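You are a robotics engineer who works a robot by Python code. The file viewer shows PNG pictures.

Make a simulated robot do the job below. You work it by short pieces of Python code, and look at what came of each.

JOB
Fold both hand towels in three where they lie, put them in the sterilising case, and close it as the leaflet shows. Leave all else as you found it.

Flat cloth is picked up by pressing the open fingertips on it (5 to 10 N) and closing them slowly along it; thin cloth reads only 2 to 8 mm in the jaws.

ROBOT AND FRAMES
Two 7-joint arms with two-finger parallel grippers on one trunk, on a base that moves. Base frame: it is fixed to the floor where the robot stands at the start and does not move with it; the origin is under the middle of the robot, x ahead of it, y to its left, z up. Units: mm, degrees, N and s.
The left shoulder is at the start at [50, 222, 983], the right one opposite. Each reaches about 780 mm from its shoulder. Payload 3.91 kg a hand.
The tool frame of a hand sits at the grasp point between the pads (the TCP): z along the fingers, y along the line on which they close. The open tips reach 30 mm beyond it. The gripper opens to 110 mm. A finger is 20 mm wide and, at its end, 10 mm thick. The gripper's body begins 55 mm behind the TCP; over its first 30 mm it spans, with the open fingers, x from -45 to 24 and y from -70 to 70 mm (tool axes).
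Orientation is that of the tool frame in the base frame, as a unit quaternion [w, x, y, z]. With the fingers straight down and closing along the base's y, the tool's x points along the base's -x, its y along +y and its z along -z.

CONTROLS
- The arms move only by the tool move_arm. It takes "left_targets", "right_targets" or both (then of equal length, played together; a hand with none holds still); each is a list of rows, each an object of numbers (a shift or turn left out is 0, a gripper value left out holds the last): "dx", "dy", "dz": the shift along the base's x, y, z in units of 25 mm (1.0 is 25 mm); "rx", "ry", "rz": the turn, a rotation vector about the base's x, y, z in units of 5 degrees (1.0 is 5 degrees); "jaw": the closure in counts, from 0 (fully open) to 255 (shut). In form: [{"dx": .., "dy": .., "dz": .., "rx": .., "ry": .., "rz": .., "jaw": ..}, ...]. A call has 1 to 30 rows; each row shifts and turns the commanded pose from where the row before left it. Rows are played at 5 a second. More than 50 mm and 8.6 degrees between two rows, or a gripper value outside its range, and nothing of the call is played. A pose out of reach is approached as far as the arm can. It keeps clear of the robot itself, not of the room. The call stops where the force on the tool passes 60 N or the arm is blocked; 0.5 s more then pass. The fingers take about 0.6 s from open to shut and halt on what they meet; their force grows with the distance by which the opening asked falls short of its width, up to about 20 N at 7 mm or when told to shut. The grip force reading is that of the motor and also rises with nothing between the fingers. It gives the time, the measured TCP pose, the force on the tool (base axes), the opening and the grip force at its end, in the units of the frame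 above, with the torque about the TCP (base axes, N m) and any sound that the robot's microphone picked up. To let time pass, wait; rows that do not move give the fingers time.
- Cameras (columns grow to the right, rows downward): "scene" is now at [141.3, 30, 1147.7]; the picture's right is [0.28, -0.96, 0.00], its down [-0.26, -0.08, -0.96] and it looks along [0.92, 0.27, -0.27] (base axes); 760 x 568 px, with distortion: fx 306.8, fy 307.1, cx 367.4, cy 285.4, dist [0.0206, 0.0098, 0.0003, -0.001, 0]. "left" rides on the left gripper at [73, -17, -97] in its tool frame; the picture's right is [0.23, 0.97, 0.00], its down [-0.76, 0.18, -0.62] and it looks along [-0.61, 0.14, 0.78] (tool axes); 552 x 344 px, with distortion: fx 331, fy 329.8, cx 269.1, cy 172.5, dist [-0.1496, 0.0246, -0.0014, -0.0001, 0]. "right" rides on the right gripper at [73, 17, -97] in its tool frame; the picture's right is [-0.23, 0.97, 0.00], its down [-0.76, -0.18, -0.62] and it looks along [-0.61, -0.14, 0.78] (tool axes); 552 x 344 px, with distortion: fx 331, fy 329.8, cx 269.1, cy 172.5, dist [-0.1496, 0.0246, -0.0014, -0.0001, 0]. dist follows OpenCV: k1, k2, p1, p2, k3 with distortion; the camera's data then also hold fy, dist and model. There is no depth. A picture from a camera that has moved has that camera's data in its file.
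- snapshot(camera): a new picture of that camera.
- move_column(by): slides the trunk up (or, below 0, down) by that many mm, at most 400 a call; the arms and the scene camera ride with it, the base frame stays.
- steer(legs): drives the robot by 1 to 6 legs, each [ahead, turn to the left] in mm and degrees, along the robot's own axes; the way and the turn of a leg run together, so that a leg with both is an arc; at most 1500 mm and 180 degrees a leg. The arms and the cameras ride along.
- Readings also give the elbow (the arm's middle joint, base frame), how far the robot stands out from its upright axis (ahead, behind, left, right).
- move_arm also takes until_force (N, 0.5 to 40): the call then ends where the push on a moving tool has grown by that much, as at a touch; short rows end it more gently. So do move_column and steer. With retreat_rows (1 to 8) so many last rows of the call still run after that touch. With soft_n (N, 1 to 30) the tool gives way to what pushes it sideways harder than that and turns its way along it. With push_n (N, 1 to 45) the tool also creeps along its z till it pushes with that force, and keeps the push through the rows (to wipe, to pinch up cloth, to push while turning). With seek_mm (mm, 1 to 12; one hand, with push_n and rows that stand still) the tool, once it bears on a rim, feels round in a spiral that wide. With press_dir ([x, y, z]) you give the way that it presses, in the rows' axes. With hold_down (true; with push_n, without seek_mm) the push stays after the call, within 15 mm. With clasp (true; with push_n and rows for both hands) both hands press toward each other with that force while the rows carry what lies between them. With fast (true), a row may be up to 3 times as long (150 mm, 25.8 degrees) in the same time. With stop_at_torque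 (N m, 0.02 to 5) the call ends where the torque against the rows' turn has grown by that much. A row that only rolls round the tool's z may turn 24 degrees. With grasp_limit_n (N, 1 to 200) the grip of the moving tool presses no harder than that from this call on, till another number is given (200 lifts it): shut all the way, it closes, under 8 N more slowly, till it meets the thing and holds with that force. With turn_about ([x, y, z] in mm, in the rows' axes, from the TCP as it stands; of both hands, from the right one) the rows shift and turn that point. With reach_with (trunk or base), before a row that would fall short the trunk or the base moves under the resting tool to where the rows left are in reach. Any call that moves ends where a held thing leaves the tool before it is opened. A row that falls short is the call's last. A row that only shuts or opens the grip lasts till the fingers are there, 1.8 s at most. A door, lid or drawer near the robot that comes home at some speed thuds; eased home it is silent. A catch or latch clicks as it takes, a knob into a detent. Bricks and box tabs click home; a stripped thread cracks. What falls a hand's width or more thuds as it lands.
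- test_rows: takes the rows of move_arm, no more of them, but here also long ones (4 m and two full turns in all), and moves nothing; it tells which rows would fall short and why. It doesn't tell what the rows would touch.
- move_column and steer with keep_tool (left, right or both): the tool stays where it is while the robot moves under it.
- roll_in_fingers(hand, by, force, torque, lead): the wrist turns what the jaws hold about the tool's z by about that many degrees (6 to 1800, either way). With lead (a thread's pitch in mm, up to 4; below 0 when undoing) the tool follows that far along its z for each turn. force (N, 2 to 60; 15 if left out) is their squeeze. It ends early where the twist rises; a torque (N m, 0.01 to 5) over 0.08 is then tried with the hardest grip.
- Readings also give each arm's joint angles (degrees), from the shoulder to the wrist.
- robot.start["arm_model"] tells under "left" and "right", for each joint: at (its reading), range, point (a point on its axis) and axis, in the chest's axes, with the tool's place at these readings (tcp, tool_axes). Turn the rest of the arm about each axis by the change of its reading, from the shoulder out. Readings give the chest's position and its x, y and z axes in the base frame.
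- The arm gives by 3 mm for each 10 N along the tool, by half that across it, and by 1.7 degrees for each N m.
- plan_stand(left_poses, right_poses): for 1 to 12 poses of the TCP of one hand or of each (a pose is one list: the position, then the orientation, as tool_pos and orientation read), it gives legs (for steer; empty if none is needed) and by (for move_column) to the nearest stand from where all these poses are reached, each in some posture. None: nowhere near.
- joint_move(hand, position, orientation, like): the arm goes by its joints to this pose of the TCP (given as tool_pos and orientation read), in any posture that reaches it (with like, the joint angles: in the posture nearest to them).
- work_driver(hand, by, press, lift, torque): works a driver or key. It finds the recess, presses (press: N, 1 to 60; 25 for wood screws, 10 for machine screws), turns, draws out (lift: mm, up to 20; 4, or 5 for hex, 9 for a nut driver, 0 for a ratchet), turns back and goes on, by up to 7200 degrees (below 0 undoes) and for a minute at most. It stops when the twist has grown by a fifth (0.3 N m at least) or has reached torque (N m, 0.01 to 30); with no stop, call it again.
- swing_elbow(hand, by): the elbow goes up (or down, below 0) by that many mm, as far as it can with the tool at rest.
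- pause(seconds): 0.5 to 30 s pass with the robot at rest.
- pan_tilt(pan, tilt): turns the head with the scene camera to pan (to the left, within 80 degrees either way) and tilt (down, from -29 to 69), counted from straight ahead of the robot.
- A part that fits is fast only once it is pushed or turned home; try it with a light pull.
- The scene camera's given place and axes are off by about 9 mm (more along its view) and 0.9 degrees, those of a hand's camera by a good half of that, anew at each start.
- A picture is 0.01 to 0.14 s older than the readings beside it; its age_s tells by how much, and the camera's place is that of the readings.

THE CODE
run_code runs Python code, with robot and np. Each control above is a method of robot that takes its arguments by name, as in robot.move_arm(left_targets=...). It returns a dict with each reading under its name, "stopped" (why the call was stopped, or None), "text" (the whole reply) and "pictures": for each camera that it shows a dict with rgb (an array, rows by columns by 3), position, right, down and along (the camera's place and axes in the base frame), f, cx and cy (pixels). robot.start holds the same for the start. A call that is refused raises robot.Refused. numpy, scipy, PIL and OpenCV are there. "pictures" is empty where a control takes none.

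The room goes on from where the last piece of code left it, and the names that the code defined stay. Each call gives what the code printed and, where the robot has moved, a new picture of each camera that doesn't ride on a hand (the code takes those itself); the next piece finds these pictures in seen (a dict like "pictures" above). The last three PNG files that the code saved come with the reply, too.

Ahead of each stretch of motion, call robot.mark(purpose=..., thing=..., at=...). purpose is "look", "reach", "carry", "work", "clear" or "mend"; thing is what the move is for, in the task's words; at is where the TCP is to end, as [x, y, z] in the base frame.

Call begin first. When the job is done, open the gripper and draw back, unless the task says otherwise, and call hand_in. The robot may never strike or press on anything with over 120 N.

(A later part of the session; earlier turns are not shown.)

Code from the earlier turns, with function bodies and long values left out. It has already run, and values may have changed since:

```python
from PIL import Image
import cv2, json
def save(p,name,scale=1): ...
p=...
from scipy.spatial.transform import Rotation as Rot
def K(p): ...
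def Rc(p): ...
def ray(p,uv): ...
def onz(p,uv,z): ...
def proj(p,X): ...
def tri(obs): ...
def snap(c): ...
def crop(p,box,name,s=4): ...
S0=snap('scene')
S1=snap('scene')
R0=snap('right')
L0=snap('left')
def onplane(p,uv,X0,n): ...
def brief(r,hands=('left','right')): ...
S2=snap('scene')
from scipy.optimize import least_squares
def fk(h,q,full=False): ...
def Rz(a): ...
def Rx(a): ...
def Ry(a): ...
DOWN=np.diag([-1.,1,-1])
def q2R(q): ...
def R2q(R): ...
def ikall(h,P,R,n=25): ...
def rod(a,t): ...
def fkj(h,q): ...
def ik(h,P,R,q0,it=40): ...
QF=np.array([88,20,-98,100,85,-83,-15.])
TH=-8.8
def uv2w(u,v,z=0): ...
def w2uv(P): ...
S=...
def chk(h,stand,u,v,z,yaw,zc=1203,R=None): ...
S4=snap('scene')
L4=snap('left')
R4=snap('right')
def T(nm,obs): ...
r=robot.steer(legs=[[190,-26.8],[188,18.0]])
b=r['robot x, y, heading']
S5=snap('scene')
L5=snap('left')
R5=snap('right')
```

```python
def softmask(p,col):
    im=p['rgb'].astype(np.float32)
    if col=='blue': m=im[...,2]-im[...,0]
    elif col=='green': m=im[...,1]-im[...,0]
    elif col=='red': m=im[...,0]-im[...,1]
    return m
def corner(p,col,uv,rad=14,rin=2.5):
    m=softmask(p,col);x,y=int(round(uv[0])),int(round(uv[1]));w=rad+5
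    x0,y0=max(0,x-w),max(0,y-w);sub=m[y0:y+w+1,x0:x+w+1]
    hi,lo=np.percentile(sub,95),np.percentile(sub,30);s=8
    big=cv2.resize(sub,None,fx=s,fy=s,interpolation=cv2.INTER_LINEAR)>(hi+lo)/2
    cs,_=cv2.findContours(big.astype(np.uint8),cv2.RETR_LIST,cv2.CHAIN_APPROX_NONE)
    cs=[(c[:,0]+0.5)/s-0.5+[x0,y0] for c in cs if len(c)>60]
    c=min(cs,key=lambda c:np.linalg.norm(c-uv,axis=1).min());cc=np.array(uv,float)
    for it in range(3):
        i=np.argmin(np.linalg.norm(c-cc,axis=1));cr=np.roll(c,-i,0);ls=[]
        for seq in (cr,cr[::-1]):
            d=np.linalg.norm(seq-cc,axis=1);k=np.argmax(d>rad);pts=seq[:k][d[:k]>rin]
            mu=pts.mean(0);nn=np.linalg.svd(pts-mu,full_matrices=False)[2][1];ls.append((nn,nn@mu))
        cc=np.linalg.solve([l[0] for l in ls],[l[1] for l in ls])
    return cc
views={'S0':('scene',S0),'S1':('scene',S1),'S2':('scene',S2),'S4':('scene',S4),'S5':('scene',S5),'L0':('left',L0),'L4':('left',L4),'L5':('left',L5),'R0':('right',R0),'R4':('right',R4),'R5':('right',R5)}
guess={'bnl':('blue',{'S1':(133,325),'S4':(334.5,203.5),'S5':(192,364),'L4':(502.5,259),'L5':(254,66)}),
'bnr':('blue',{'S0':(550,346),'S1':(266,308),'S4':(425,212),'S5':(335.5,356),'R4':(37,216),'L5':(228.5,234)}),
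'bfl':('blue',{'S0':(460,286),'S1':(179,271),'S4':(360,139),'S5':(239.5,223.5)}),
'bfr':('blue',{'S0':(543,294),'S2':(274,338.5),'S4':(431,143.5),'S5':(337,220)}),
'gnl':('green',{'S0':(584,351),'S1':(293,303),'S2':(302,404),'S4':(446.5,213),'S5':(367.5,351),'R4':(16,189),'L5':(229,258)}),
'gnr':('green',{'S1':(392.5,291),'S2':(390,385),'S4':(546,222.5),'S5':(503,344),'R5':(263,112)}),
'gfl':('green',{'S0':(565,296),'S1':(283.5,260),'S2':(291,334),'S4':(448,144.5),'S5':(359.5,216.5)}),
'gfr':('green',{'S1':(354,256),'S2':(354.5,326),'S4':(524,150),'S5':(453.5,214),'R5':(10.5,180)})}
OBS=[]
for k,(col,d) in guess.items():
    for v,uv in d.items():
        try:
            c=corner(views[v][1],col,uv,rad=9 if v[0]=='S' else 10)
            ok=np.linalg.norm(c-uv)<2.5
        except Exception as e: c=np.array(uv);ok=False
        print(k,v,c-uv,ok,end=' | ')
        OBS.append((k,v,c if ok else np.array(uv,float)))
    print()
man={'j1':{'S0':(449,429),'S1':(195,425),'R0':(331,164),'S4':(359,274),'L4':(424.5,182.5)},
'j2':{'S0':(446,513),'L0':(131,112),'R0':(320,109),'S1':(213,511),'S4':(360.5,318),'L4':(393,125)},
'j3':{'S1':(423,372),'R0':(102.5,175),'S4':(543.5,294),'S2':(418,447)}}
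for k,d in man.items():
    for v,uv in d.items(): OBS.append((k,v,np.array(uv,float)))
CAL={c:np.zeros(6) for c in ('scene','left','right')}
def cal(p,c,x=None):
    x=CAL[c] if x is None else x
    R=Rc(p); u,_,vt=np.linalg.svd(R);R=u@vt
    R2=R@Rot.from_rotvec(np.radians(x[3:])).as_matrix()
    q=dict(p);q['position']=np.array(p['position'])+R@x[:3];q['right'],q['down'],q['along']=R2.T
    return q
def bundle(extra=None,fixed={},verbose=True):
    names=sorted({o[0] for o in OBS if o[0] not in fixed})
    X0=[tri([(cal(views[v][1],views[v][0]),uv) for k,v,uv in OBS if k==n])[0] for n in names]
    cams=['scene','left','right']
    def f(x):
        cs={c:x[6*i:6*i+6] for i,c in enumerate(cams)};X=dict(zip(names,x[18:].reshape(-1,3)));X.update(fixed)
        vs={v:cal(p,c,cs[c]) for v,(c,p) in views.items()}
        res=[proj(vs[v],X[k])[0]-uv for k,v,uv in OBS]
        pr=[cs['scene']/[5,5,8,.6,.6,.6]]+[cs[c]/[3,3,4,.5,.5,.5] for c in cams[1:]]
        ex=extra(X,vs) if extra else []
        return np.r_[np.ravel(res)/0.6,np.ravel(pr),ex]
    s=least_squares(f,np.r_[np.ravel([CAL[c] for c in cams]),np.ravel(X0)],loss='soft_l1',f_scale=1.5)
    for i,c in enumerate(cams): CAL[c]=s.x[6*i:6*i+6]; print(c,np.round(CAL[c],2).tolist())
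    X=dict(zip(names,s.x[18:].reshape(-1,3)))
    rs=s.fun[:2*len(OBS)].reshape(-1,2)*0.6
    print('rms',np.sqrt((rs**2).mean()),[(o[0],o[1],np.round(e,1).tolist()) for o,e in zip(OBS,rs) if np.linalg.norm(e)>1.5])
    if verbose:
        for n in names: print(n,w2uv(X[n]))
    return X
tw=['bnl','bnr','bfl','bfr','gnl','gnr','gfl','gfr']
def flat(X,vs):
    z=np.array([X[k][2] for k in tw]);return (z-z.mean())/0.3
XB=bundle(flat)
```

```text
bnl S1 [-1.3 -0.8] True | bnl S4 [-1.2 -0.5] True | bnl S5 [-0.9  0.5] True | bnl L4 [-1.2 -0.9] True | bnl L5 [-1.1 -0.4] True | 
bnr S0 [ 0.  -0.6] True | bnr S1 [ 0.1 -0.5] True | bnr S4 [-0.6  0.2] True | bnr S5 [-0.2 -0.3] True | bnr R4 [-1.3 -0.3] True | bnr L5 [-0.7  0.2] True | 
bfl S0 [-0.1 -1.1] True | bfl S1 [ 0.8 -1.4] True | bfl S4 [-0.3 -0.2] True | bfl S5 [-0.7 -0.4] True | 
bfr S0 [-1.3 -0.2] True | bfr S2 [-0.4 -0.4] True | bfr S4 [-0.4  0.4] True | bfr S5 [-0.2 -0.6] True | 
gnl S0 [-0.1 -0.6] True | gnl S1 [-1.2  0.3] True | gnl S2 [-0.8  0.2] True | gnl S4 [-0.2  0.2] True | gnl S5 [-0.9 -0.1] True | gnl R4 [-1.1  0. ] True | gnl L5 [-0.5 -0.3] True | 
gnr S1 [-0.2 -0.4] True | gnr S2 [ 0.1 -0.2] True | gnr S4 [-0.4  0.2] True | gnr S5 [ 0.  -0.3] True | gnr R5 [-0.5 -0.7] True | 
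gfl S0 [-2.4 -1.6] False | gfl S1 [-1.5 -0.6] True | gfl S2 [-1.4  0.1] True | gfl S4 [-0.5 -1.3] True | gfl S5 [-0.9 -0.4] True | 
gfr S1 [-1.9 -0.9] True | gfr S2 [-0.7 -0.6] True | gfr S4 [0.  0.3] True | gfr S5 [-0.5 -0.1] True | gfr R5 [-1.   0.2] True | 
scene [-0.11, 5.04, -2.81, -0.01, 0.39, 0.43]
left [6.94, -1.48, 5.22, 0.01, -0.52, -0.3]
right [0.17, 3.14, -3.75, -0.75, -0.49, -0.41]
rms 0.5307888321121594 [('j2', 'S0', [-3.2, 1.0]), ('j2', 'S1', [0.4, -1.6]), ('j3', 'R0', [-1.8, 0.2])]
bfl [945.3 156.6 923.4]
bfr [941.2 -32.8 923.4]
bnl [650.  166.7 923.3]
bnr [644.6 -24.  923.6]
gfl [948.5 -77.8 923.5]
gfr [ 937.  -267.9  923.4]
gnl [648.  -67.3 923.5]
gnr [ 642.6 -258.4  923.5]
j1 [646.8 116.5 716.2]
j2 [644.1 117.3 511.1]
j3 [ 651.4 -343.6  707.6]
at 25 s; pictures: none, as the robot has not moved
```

```python
RS=r
def pose(r,h): return np.array(r[h+'_tool_pos']),q2R(r[h+'_orientation'])
def tips(r,h):
    P,R=pose(r,h);w=r[h+'_grip_width']/2
    return np.array([P+R@[x,y,30] for y in (-w,w) for x in (-10,10)])
def overlay(p,pts,name,s=2,box=None,col=(255,0,0),lines=None):
    from PIL import ImageDraw
    box=box or (0,0,p['rgb'].shape[1],p['rgb'].shape[0])
    im=Image.fromarray(p['rgb']).crop(box).resize((int((box[2]-box[0])*s),int((box[3]-box[1])*s)),Image.LANCZOS);d=ImageDraw.Draw(im)
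    if pts is not None and len(pts):
      for u in (proj(p,pts)+0.5-box[:2])*s: d.line([u[0]-5,u[1],u[0]+5,u[1]],fill=col);d.line([u[0],u[1]-5,u[0],u[1]+5],fill=col)
    for L in lines or []:
        d.line([tuple(u) for u in (proj(p,L)+0.5-box[:2])*s],fill=(255,255,0))
    if name: im.save(name)
    return im
overlay(cal(L5,'left'),tips(r,'left'),'left.png',4,(80,60,440,220))
overlay(cal(R5,'right'),tips(r,'right'),'right.png',4,(100,50,460,210))
a=overlay(cal(S5,'scene'),np.r_[tips(r,'left'),tips(r,'right')],None,6,(60,240,180,390));b=overlay(cal(S5,'scene'),np.r_[tips(r,'left'),tips(r,'right')],None,6,(550,240,670,390))
def hcat(ims,name):
    W=sum(i.width for i in ims);H=max(i.height for i in ims);o=Image.new('RGB',(W,H));x=0
    for i in ims:o.paste(i,(x,0));x+=i.width
    o.save(name)
hcat([a,b],'a.png')
```

```text
at 25 s; pictures: left.png, right.png, a.png
```

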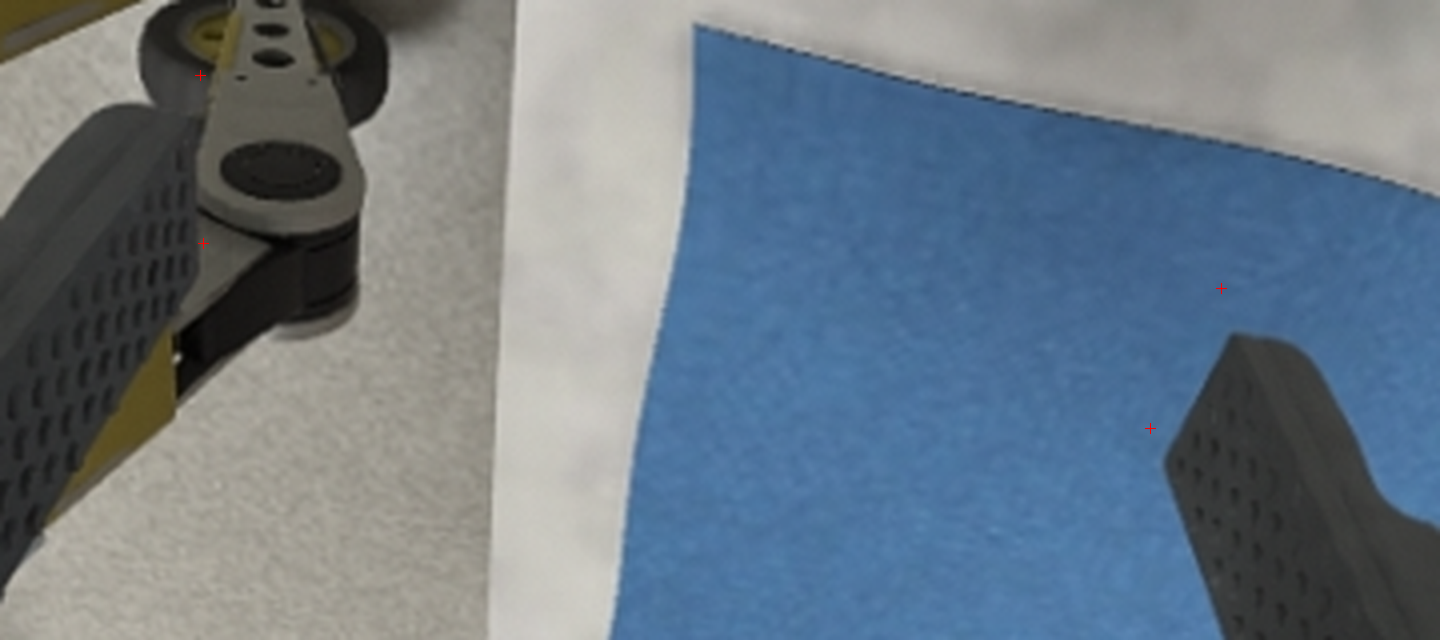

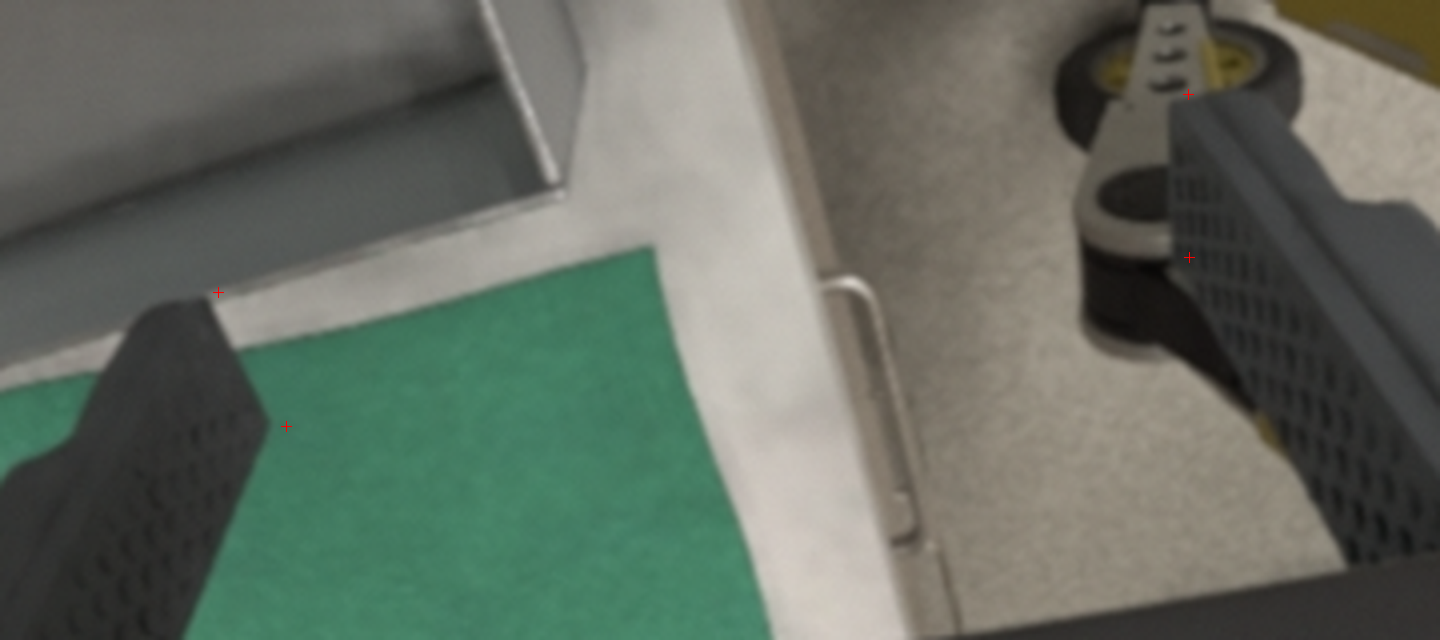

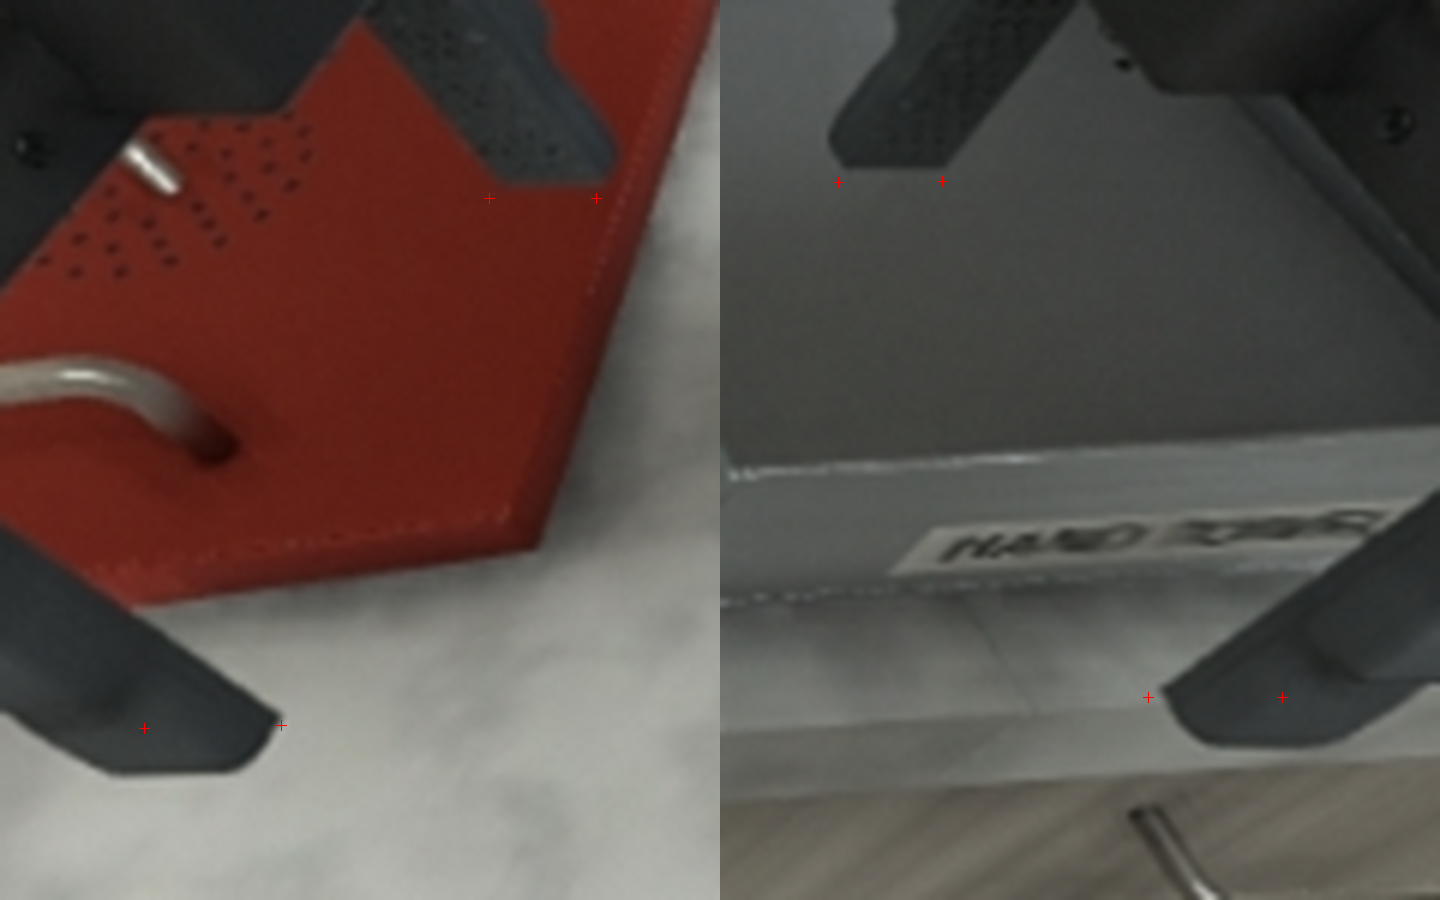

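```python
FIX={}
def addtip(name,r,h,x,sy,v,uv):
    P,R=pose(r,h);FIX[name]=P+R@[x*0.97,sy*r[h+'_grip_width']/2,30];OBS.append((name,v,np.array(uv,float)))
def un(px,o,s): return np.array(px)/s+o-0.5
addtip('tl1',r,'left',10,1,'L5',un((1234,333),(80,60),4));addtip('tl2',r,'left',-10,1,'L5',un((1163,463),(80,60),4));addtip('tl4',r,'left',-10,-1,'L5',un((199,275),(80,60),4))
addtip('tr1',r,'right',10,-1,'R5',un((208,296),(100,50),4));addtip('tr2',r,'right',-10,-1,'R5',un((269,421),(100,50),4));addtip('tr3',r,'right',10,1,'R5',un((1170,100),(100,50),4));addtip('tr4',r,'right',-10,1,'R5',un((1170,270),(100,50),4))
addtip('tl1',r,'left',10,1,'S5',un((503,185),(60,240),6));addtip('tl2',r,'left',-10,1,'S5',un((600,185),(60,240),6));addtip('tl4',r,'left',-10,-1,'S5',un((281,718),(60,240),6))
addtip('tr1',r,'right',10,-1,'S5',un((226,168),(550,240),6));addtip('tr2',r,'right',-10,-1,'S5',un((125,168),(550,240),6));addtip('tr4',r,'right',-10,1,'S5',un((442,690),(550,240),6))
XB=bundle(flat,FIX)
def topview(p,z,box=(600,1000,-320,220),s=2.5,grid=True):
    u0,u1,v0,v1=box;W=int((v1-v0)*s);H=int((u1-u0)*s)
    V,U=np.meshgrid(v1-(np.arange(W)+.5)/s,u1-(np.arange(H)+.5)/s)
    X=np.stack([U,V,np.full_like(U,z)],-1).reshape(-1,3)@Rz(TH).T
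    C=(X-p['position'])@Rc(p);xn=C[:,0]/C[:,2];yn=C[:,1]/C[:,2];r2=xn**2+yn**2;d=p['dist']
    g=1+d[0]*r2+d[1]*r2**2
    mx=p['f']*(xn*g+2*d[2]*xn*yn+d[3]*(r2+2*xn**2))+p['cx'];my=p['fy']*(yn*g+d[2]*(r2+2*yn**2)+2*d[3]*xn*yn)+p['cy']
    mx[(C[:,2]<=0)|(r2>3.5)]=-10
    im=cv2.remap(p['rgb'],mx.reshape(H,W).astype(np.float32),my.reshape(H,W).astype(np.float32),cv2.INTER_CUBIC)
    if grid:
        st=50 if s<5 else 10
        for u in range(int(np.ceil(u0/st)*st),int(u1),st):
            y=int((u1-u)*s);im[y:y+1,::4]=(255,255,0);cv2.putText(im,str(u),(2,y-2),0,0.4,(255,255,0),1)
        for v in range(int(np.ceil(v0/st)*st),int(v1),st):
            x=int((v1-v)*s);im[::4,x:x+1]=(255,255,0);cv2.putText(im,str(v),(x+2,12),0,0.4,(255,255,0),1)
    return Image.fromarray(im)
topview(cal(S5,'scene'),XB['gnl'][2],box=(590,1080,-680,320),s=1.6).save('a.png')
```

```text
scene [-0.46, 7.13, -2.4, -0.01, 0.28, 0.41]
left [5.88, -6.61, 7.41, -0.33, -0.41, -0.42]
right [1.97, 3.39, -4.13, -0.57, -0.43, -0.56]
rms 0.6233494603915954 [('j2', 'S0', [-3.4, 0.7]), ('j2', 'S1', [0.1, -1.7]), ('j3', 'R0', [-1.7, 0.1]), ('j3', 'S4', [-1.4, -0.8]), ('tr4', 'R5', [0.5, -2.9])]
bfl [945.  158.6 921.2]
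bfr [940.9 -31.  921.2]
bnl [649.1 168.4 921.1]
bnr [644.1 -22.5 921.4]
gfl [948.2 -76.  921.3]
gfr [ 937.5 -266.4  921.2]
gnl [647.6 -65.9 921.3]
gnr [ 641.3 -257.1  921.3]
j1 [645.5 118.  714.9]
j2 [642.3 118.8 511.2]
j3 [ 652.4 -342.6  704.7]
at 25 s; pictures: a.png
```

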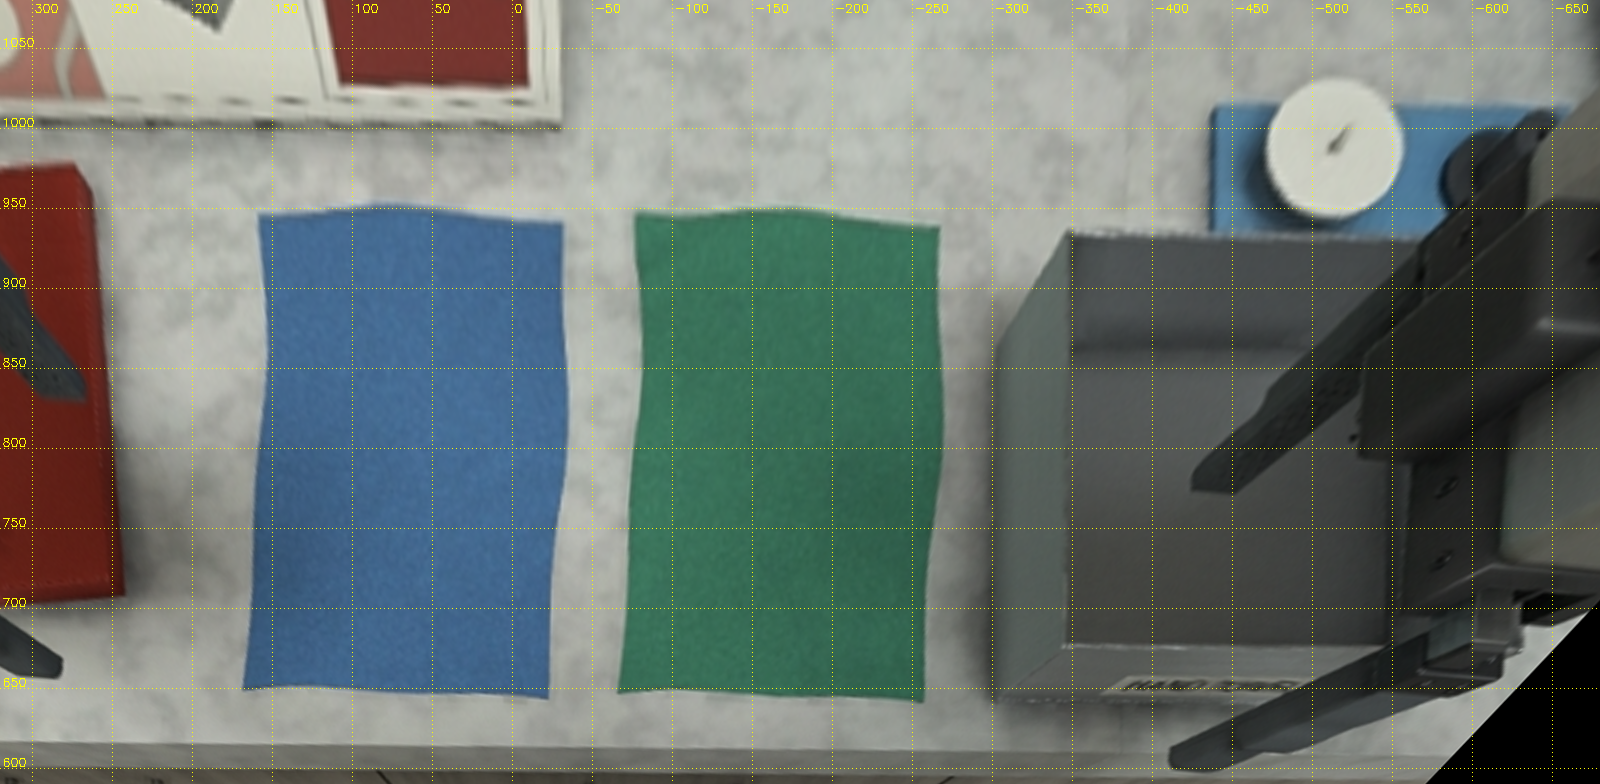

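```python
import matplotlib; matplotlib.use('Agg'); import matplotlib.pyplot as plt
p=cal(L5,'left');m=softmask(p,'blue')
ims=[snap('left') for i in range(6)];m=np.mean([softmask(i,'blue') for i in ims],0)
pts=[]
for y in range(70,230):
    row=m[y,215:275];lo=np.median(row[:6]);hi=np.median(row[-8:]);i=np.argmax(row>(lo+hi)/2)
    if i>3: pts.append((215+i-3-0.5+np.sum(1-np.clip((row[i-3:i+4]-lo)/(hi-lo),0,1)),y))
E1=w2uv(onz(p,pts,921))
pts=[]
for x in range(258,548):
    col=m[50:150,x];lo=np.median(col[:6]);hi=np.max(cv2.blur(col[:,None],(1,5)));i=np.argmax(col>(lo+hi)/2);hi=np.mean(col[i+3:i+7])
    if 3<i<92: pts.append((x,50+i-3-0.5+np.sum(1-np.clip((col[i-3:i+4]-lo)/(hi-lo),0,1))))
E2=w2uv(onz(p,pts,921))
fig,ax=plt.subplots(2,1,figsize=(14,9));ax[0].plot(E1[:,1],E1[:,0],'.');ax[1].plot(E2[:,0],E2[:,1],'.');ax[0].grid();ax[1].grid();fig.savefig('a.png');plt.close()
```

```text
Traceback (most recent call last):
  File "code18", line 2, in <module>
    import matplotlib; matplotlib.use('Agg'); import matplotlib.pyplot as plt
    ^^^^^^^^^^^^^^^^^
ModuleNotFoundError: No module named 'matplotlib'
at 25 s; pictures: none, as the robot has not moved
```

```python
p=cal(L5,'left')
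ims=[snap('left') for i in range(6)];m=np.mean([softmask(i,'blue') for i in ims],0)
pts=[]
for y in range(70,230):
    row=m[y,215:275];lo=np.median(row[:6]);hi=np.median(row[-8:]);i=np.argmax(row>(lo+hi)/2)
    if i>3 and i<55: pts.append((215+i-3-0.5+np.sum(1-np.clip((row[i-3:i+4]-lo)/(hi-lo),0,1)),y))
E1=w2uv(onz(p,pts,921))
pts=[]
for x in range(258,548):
    col=m[50:150,x];lo=np.median(col[:6]);hi=np.max(cv2.blur(col[:,None],(1,5)));i=np.argmax(col>(lo+hi)/2);hi=np.mean(col[i+3:i+7])
    if 3<i<92: pts.append((x,50+i-3-0.5+np.sum(1-np.clip((col[i-3:i+4]-lo)/(hi-lo),0,1))))
E2=w2uv(onz(p,pts,921))
def plot(x,y,W=1400,H=450):
    im=np.full((H,W,3),255,np.uint8);X=(x-x.min())/np.ptp(x)*(W-40)+20;Y=H-20-(y-y.min())/np.ptp(y)*(H-40)
    for t in range(int(x.min()/10)*10,int(x.max()),10):
        xx=int((t-x.min())/np.ptp(x)*(W-40)+20);cv2.line(im,(xx,0),(xx,H),(220,220,220));cv2.putText(im,str(t),(xx,10),0,.35,(0,0,0))
    for a,b in zip(X,Y):cv2.circle(im,(int(a),int(b)),2,(0,0,200),-1)
    return im
Image.fromarray(np.vstack([plot(E1[:,1],E1[:,0]),plot(E2[:,0],E2[:,1])])).save('a.png');print(np.ptp(E1[:,0]),np.ptp(E2[:,1]))
```

```text
6.675460764647596 14.615412142667395
at 25 s; pictures: a.png
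```

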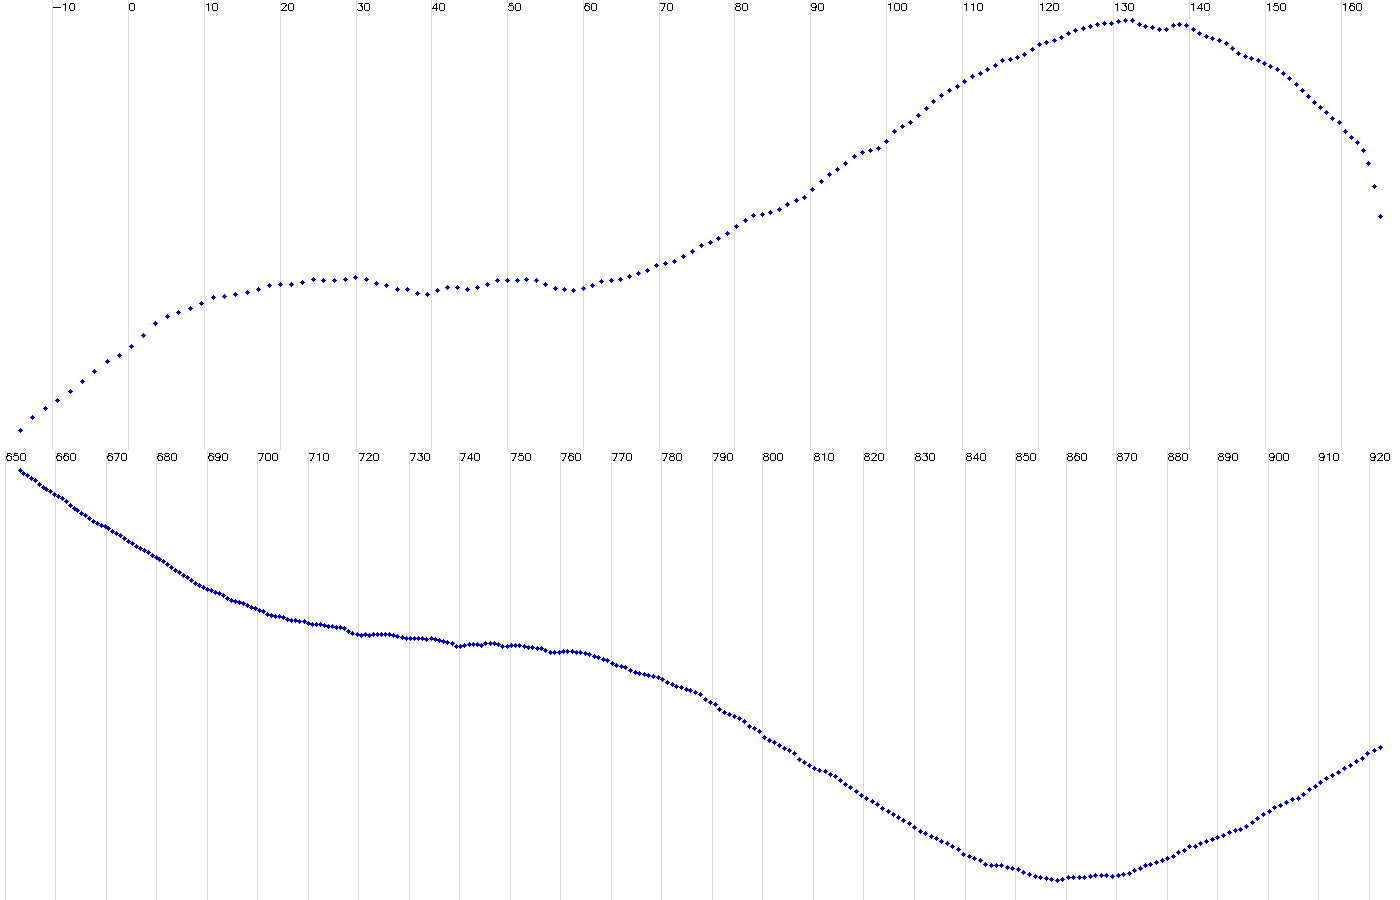

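```python
from scipy.spatial.transform import Slerp
from scipy.interpolate import PchipInterpolator
LAST={'r':r}
def jaw(w): return float(np.clip(round(255*(1-w/110)),0,255))
def cur(h): return pose(LAST['r'],h)
def traj(h,wps,n,ease=True,start=None,tk=None):
    """wps: list of (P,R,width or None). smooth path through them in n rows"""
    P0,R0=start or cur(h);Ps=[P0]+[np.array(w[0],float) for w in wps];Rs=[R0]
    for w in wps: Rs.append(Rs[-1] if w[1] is None else w[1])
    if tk is None:
        d=[max(np.linalg.norm(Ps[i+1]-Ps[i]),4*np.degrees(Rot.from_matrix(Rs[i+1]@Rs[i].T).magnitude()),1e-3) for i in range(len(wps))]
        t=np.r_[0,np.cumsum(d)]/np.sum(d)
    else: t=np.r_[0,tk]
    s=np.arange(n+1)/n
    if ease: s=0.35*s+0.65*(3*s**2-2*s**3)
    s=np.clip(s,0,1)
    P=PchipInterpolator(t,np.array(Ps))(s);R=Slerp(t,Rot.from_matrix(np.array(Rs)))(np.clip(s,0,t[-1]))
    ws=[w[2] if len(w)>2 else None for w in wps];W=None
    if any(w is not None for w in ws):
        wl=[WCMD[h]]
        for w in ws: wl.append(wl[-1] if w is None else w)
        W=np.interp(s,t,wl)
    rows=[]
    for i in range(n):
        d=(P[i+1]-P[i])/25;rv=np.degrees((R[i+1]*R[i].inv()).as_rotvec())/5
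        row=dict(dx=d[0],dy=d[1],dz=d[2],rx=rv[0],ry=rv[1],rz=rv[2]);row={k:round(float(v),5) for k,v in row.items()}
        if W is not None: row['jaw']=jaw(W[i+1])
        rows.append(row)
    return rows
WCMD={'left':110,'right':110}
def go(L=None,R=None,show=True,**kw):
    a={}
    if L: a['left_targets']=L
    if R: a['right_targets']=R
    r=robot.move_arm(**a,**kw);LAST['r']=r
    for h,rows in (('left',L),('right',R)):
        js=[x['jaw'] for x in rows or [] if 'jaw' in x]
        if js: WCMD[h]=110*(1-js[-1]/255)
    if show: st(r,[h for h,x in (('left',L),('right',R)) if x])
    return r
def st(r,hands=('left','right')):
    print('t',r['clock'],'stopped:',r['stopped'],'chest',r['chest position'])
    for h in hands:
        P,R=pose(r,h);Ru=Rz(-TH)@R
        print(' ',h,'uv',w2uv(P),'zax',np.round(Ru[:,2],3).tolist(),'yaw_y',round(np.degrees(np.arctan2(Ru[1,1],Ru[0,1])),1),'Fuv',w2uv(r[h+'_force']),'T',r[h+'_wrist_torque'],'w',r[h+'_grip_width'],'g',r[h+'_grip_force'],'q',np.round(r[h+'_joint angles']).astype(int).tolist())
    for l in r['text'].split('\n'):
        k=l.split(':')[0]
        if k not in BASEKEYS and not l.startswith('at '): print('  >',l)
BASEKEYS=set(robot.start.keys())
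def test(L=None,R=None):
    a={}
    if L: a['left_targets']=L
    if R: a['right_targets']=R
    print(robot.test_rows(**a)['text'])
def OR(yaw,lu=0,lv=0):
    """tool down, yaw in the counter frame; wrist leans toward +u by lu, toward +v by lv"""
    return Rz(TH)@Ry(lu)@Rx(-lv)@Rz(yaw)@DOWN
ZT=920.
gl=uv2w(648+24,-85,ZT+30+22);gr=uv2w(643+24,-240,ZT+30+22)
RL=OR(-91.9);RR=OR(88.1)
L=traj('left',[(gl+uv2w(0,35,45),RL,40),(gl,RL,40)],12)
R=traj('right',[(gr+uv2w(-5,-8,60),RR,40),(gr,RR,40)],12)
test(L,R)
```

```text
every row is in reach
at 25 s; pictures: scene
```

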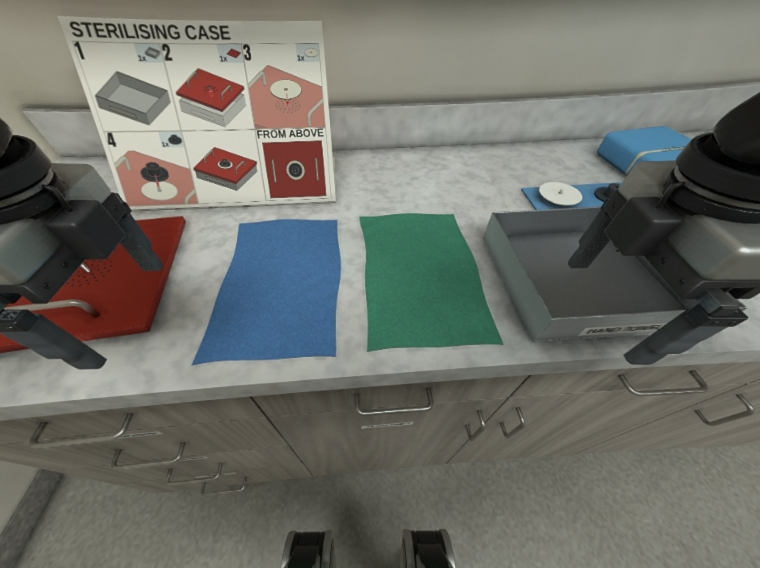

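```python
robot.mark(purpose='reach',thing='green hand towel, near corners',at=gl.tolist())
r=go(L,R)
def look(s=2):
    global S,Lp,Rp
    S=cal(snap('scene'),'scene');Lp=cal(snap('left'),'left');Rp=cal(snap('right'),'right')
    save(Lp,'left.png',s);save(Rp,'right.png',s)
look();L6,R6=Lp,Rp
overlay(Lp,[XB[k] for k in tw],'left.png');overlay(Rp,[XB[k] for k in tw],'right.png')
```

```text
t 27.6 stopped: None chest [317.1, -90.4, 1201.9]
  left uv [671.6 -84.3 973.1] zax [-0.0, 0.006, -1.0] yaw_y -2.2 Fuv [ 0.9  0.2 -0.1] T [0.0, 0.02, -0.01] w 40.3 g 0.2 q [90, 13, -97, 106, 88, -83, 6]
  right uv [ 667.9 -239.4  971. ] zax [0.004, 0.004, -1.0] yaw_y 178.1 Fuv [-0.7  0.5  0.9] T [0.01, 0.0, 0.02] w 39.9 g 0.0 q [86, 51, -94, 124, 84, -85, -20]
  > left joints allow a turn about the tool's z of: [170.0, -170.0]
  > right joints allow a turn about the tool's z of: [190.0, -150.0]
  > stops so far: 1
at 28 s; pictures: scene, left.png, right.png
```

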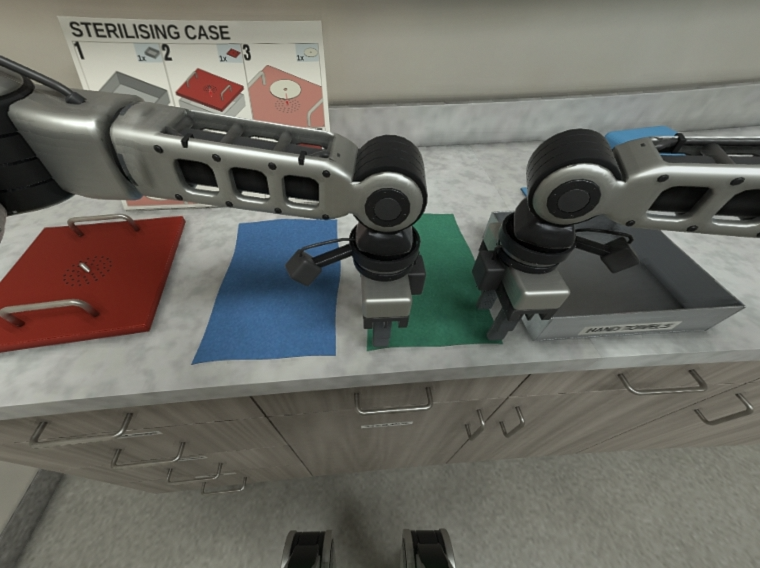

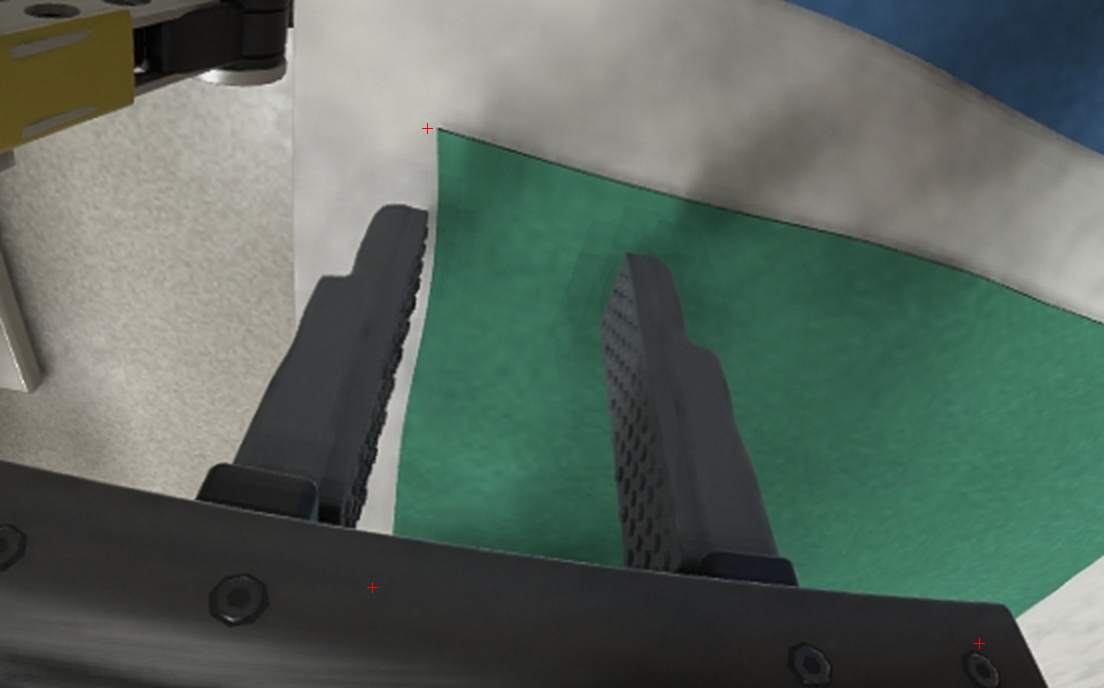

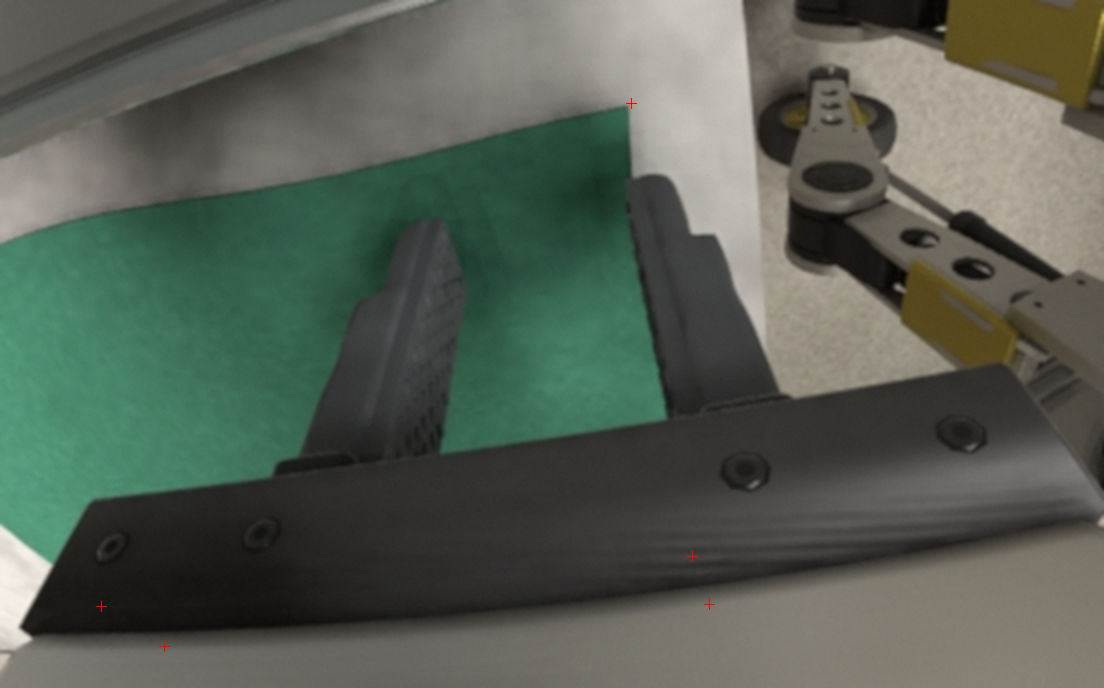

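```python
robot.mark(purpose='reach',thing='green hand towel, near corners',at=uv2w(676,-85,950).tolist())
L=traj('left',[(uv2w(676,-85,957),RL),(uv2w(676,-85,945),RL)],7,ease=False)
R=traj('right',[(uv2w(669,-240,957),RR),(uv2w(669,-240,945),RR)],7,ease=False)
r=go(L,R,until_force=4)
look()
```

```text
t 29.5 stopped: stopped in row 7 (left hand): the force on the tool changed by as much as was asked; the commanded pose now lies on the row's line, as far along as the tool got chest [316.9, -90.3, 1201.8]
  left uv [674.8 -84.  952. ] zax [-0.001, -0.001, -1.0] yaw_y -1.7 Fuv [ 0.4 -0.8  1.8] T [-0.02, -0.01, -0.01] w 40.3 g 0.2 q [88, 13, -99, 105, 85, -82, 5]
  right uv [ 669.7 -240.1  951.5] zax [0.003, -0.005, -1.0] yaw_y 178.2 Fuv [ 0.7 -0.3  1.4] T [0.01, -0.01, 0.0] w 39.9 g 0.1 q [84, 50, -95, 122, 81, -84, -20]
  > left joints allow a turn about the tool's z of: [170.0, -170.0]
  > right joints allow a turn about the tool's z of: [190.0, -150.0]
  > stops so far: 1
  > stopped in row 7 (left hand): the force on the tool changed by as much as was asked; the commanded pose now lies on the row's line, as far along as the tool got
at 30 s; pictures: scene, left.png, right.png
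```

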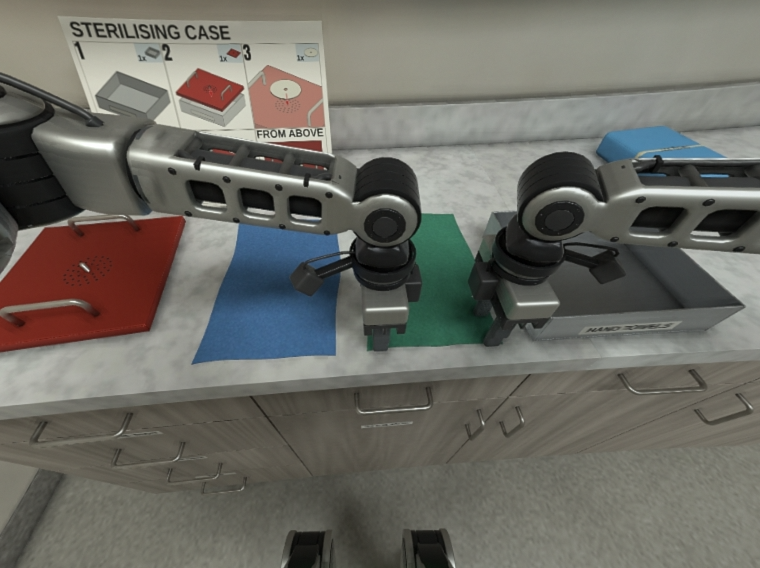

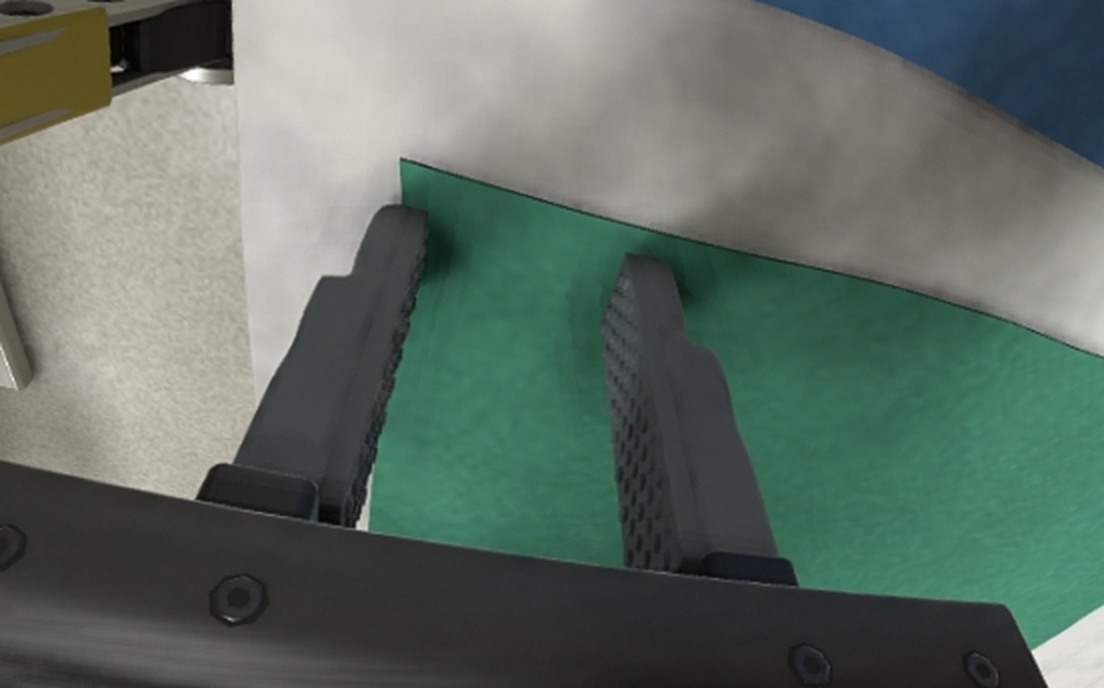

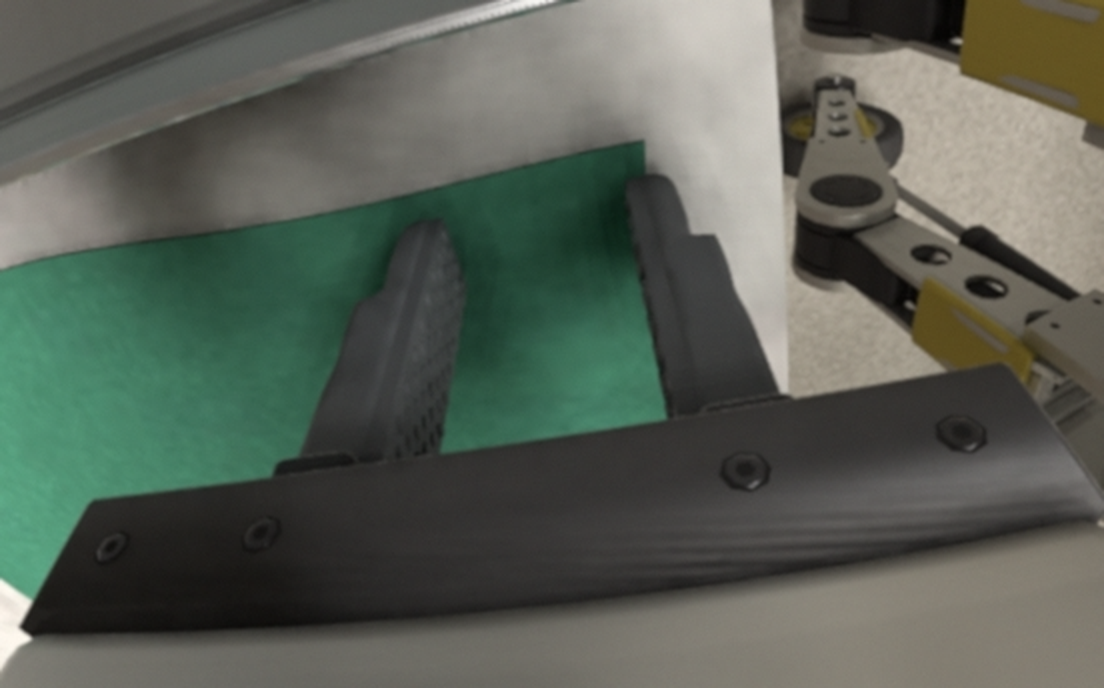

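```python
def pinch_rows(w0,shift,n=10,pre=3,post=2,w1=0):
    d=np.array(shift)/25/n
    return [dict(jaw=jaw(w0)) for i in range(pre)]+[dict(dx=float(d[0]),dy=float(d[1]),dz=float(d[2]),jaw=jaw(w0+(w1-w0)*(i+1)/n)) for i in range(n)]+[dict(jaw=jaw(w1)) for i in range(post)]
robot.mark(purpose='work',thing='green hand towel: pinch the near hem',at=uv2w(693,-85,951).tolist())
rows=pinch_rows(40,uv2w(17,-0.6,0))
r=go(rows,rows,push_n=7)
look()
```

```text
t 32.7 stopped: None chest [314.8, -89.5, 1200.8]
  left uv [691.  -85.5 950.7] zax [0.003, -0.008, -1.0] yaw_y -2.1 Fuv [-1.  -0.9  6.9] T [0.01, 0.08, 0.04] w 7.2 g 12.4 q [87, 13, -98, 102, 85, -81, 2]
  right uv [ 685.5 -239.2  951. ] zax [0.0, -0.003, -1.0] yaw_y 178.4 Fuv [-1.3  1.8  7. ] T [0.02, 0.05, -0.01] w 2.8 g 8.8 q [84, 49, -95, 118, 82, -84, -22]
  > left_mean force: [-1.47, -0.67, 6.96]
  > right_mean force: [-1.15, 0.28, 7.16]
  > left joints allow a turn about the tool's z of: [170.0, -170.0]
  > right joints allow a turn about the tool's z of: [190.0, -150.0]
  > stops so far: 1
at 33 s; pictures: scene, left.png, right.png
```

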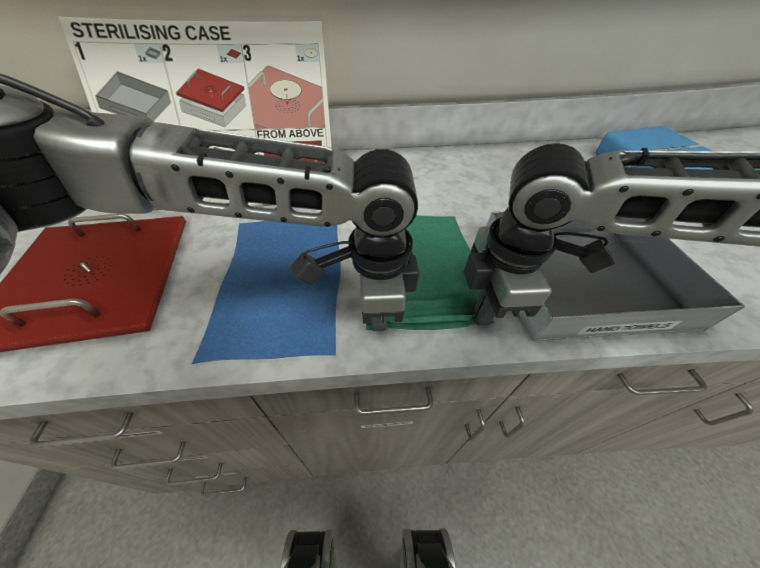

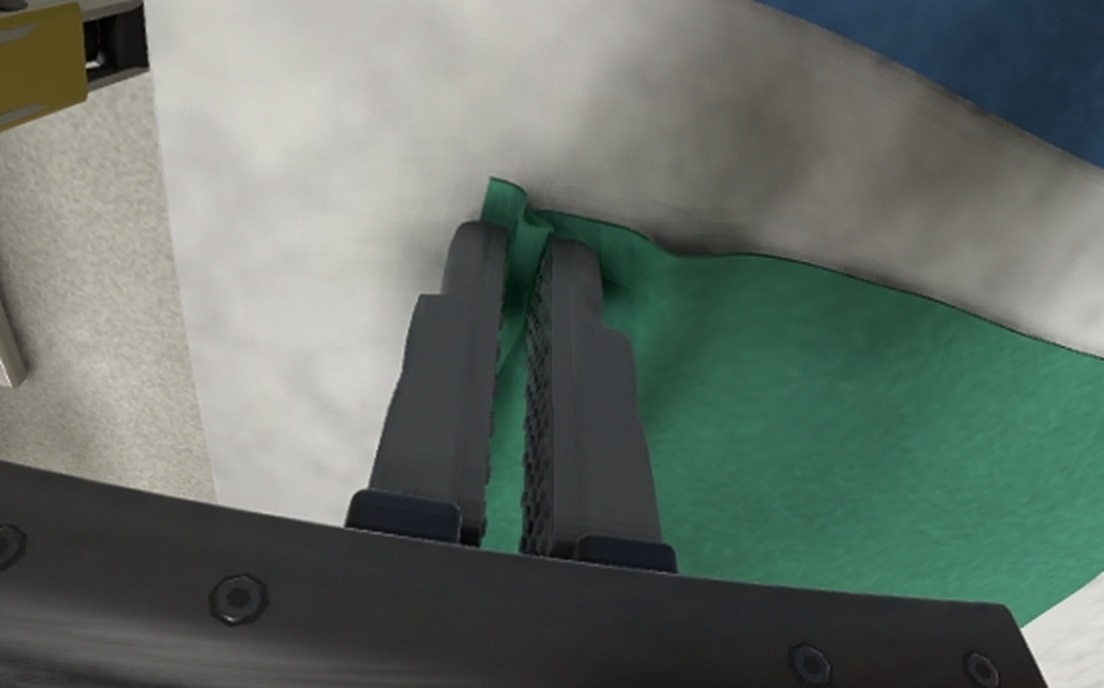

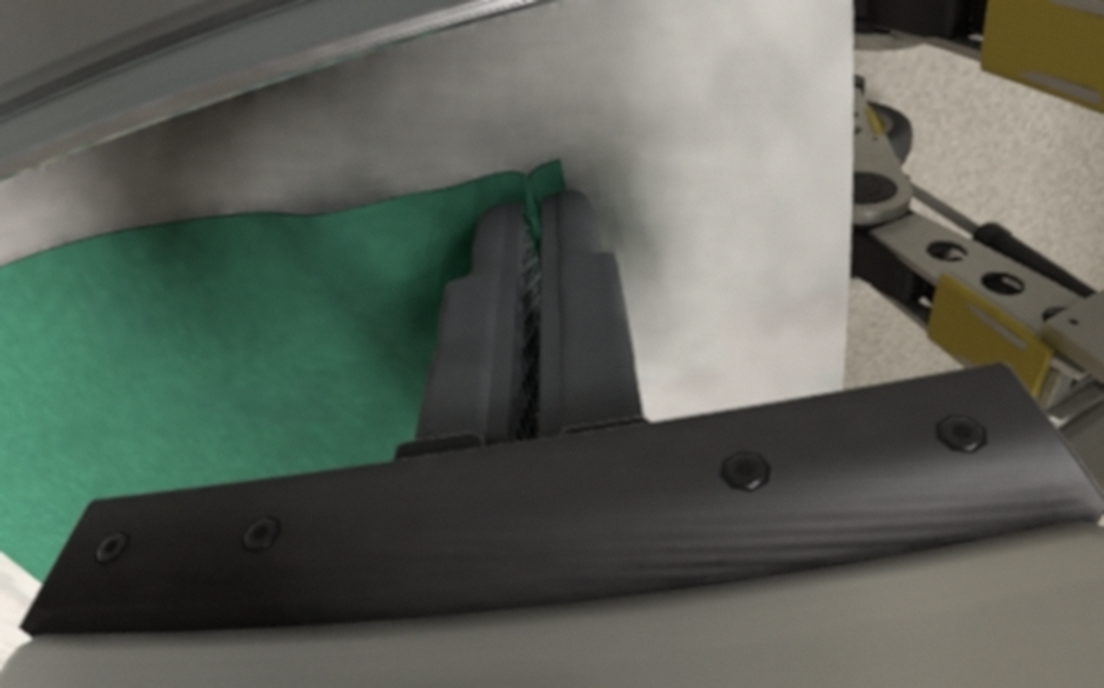

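```python
crop(Lp,(220,70,400,190),'left.png',7);crop(Rp,(130,60,310,180),'right.png',7);crop(S,(340,200,520,350),'a.png',7)
```

```text
at 33 s; pictures: left.png, right.png, a.png
```

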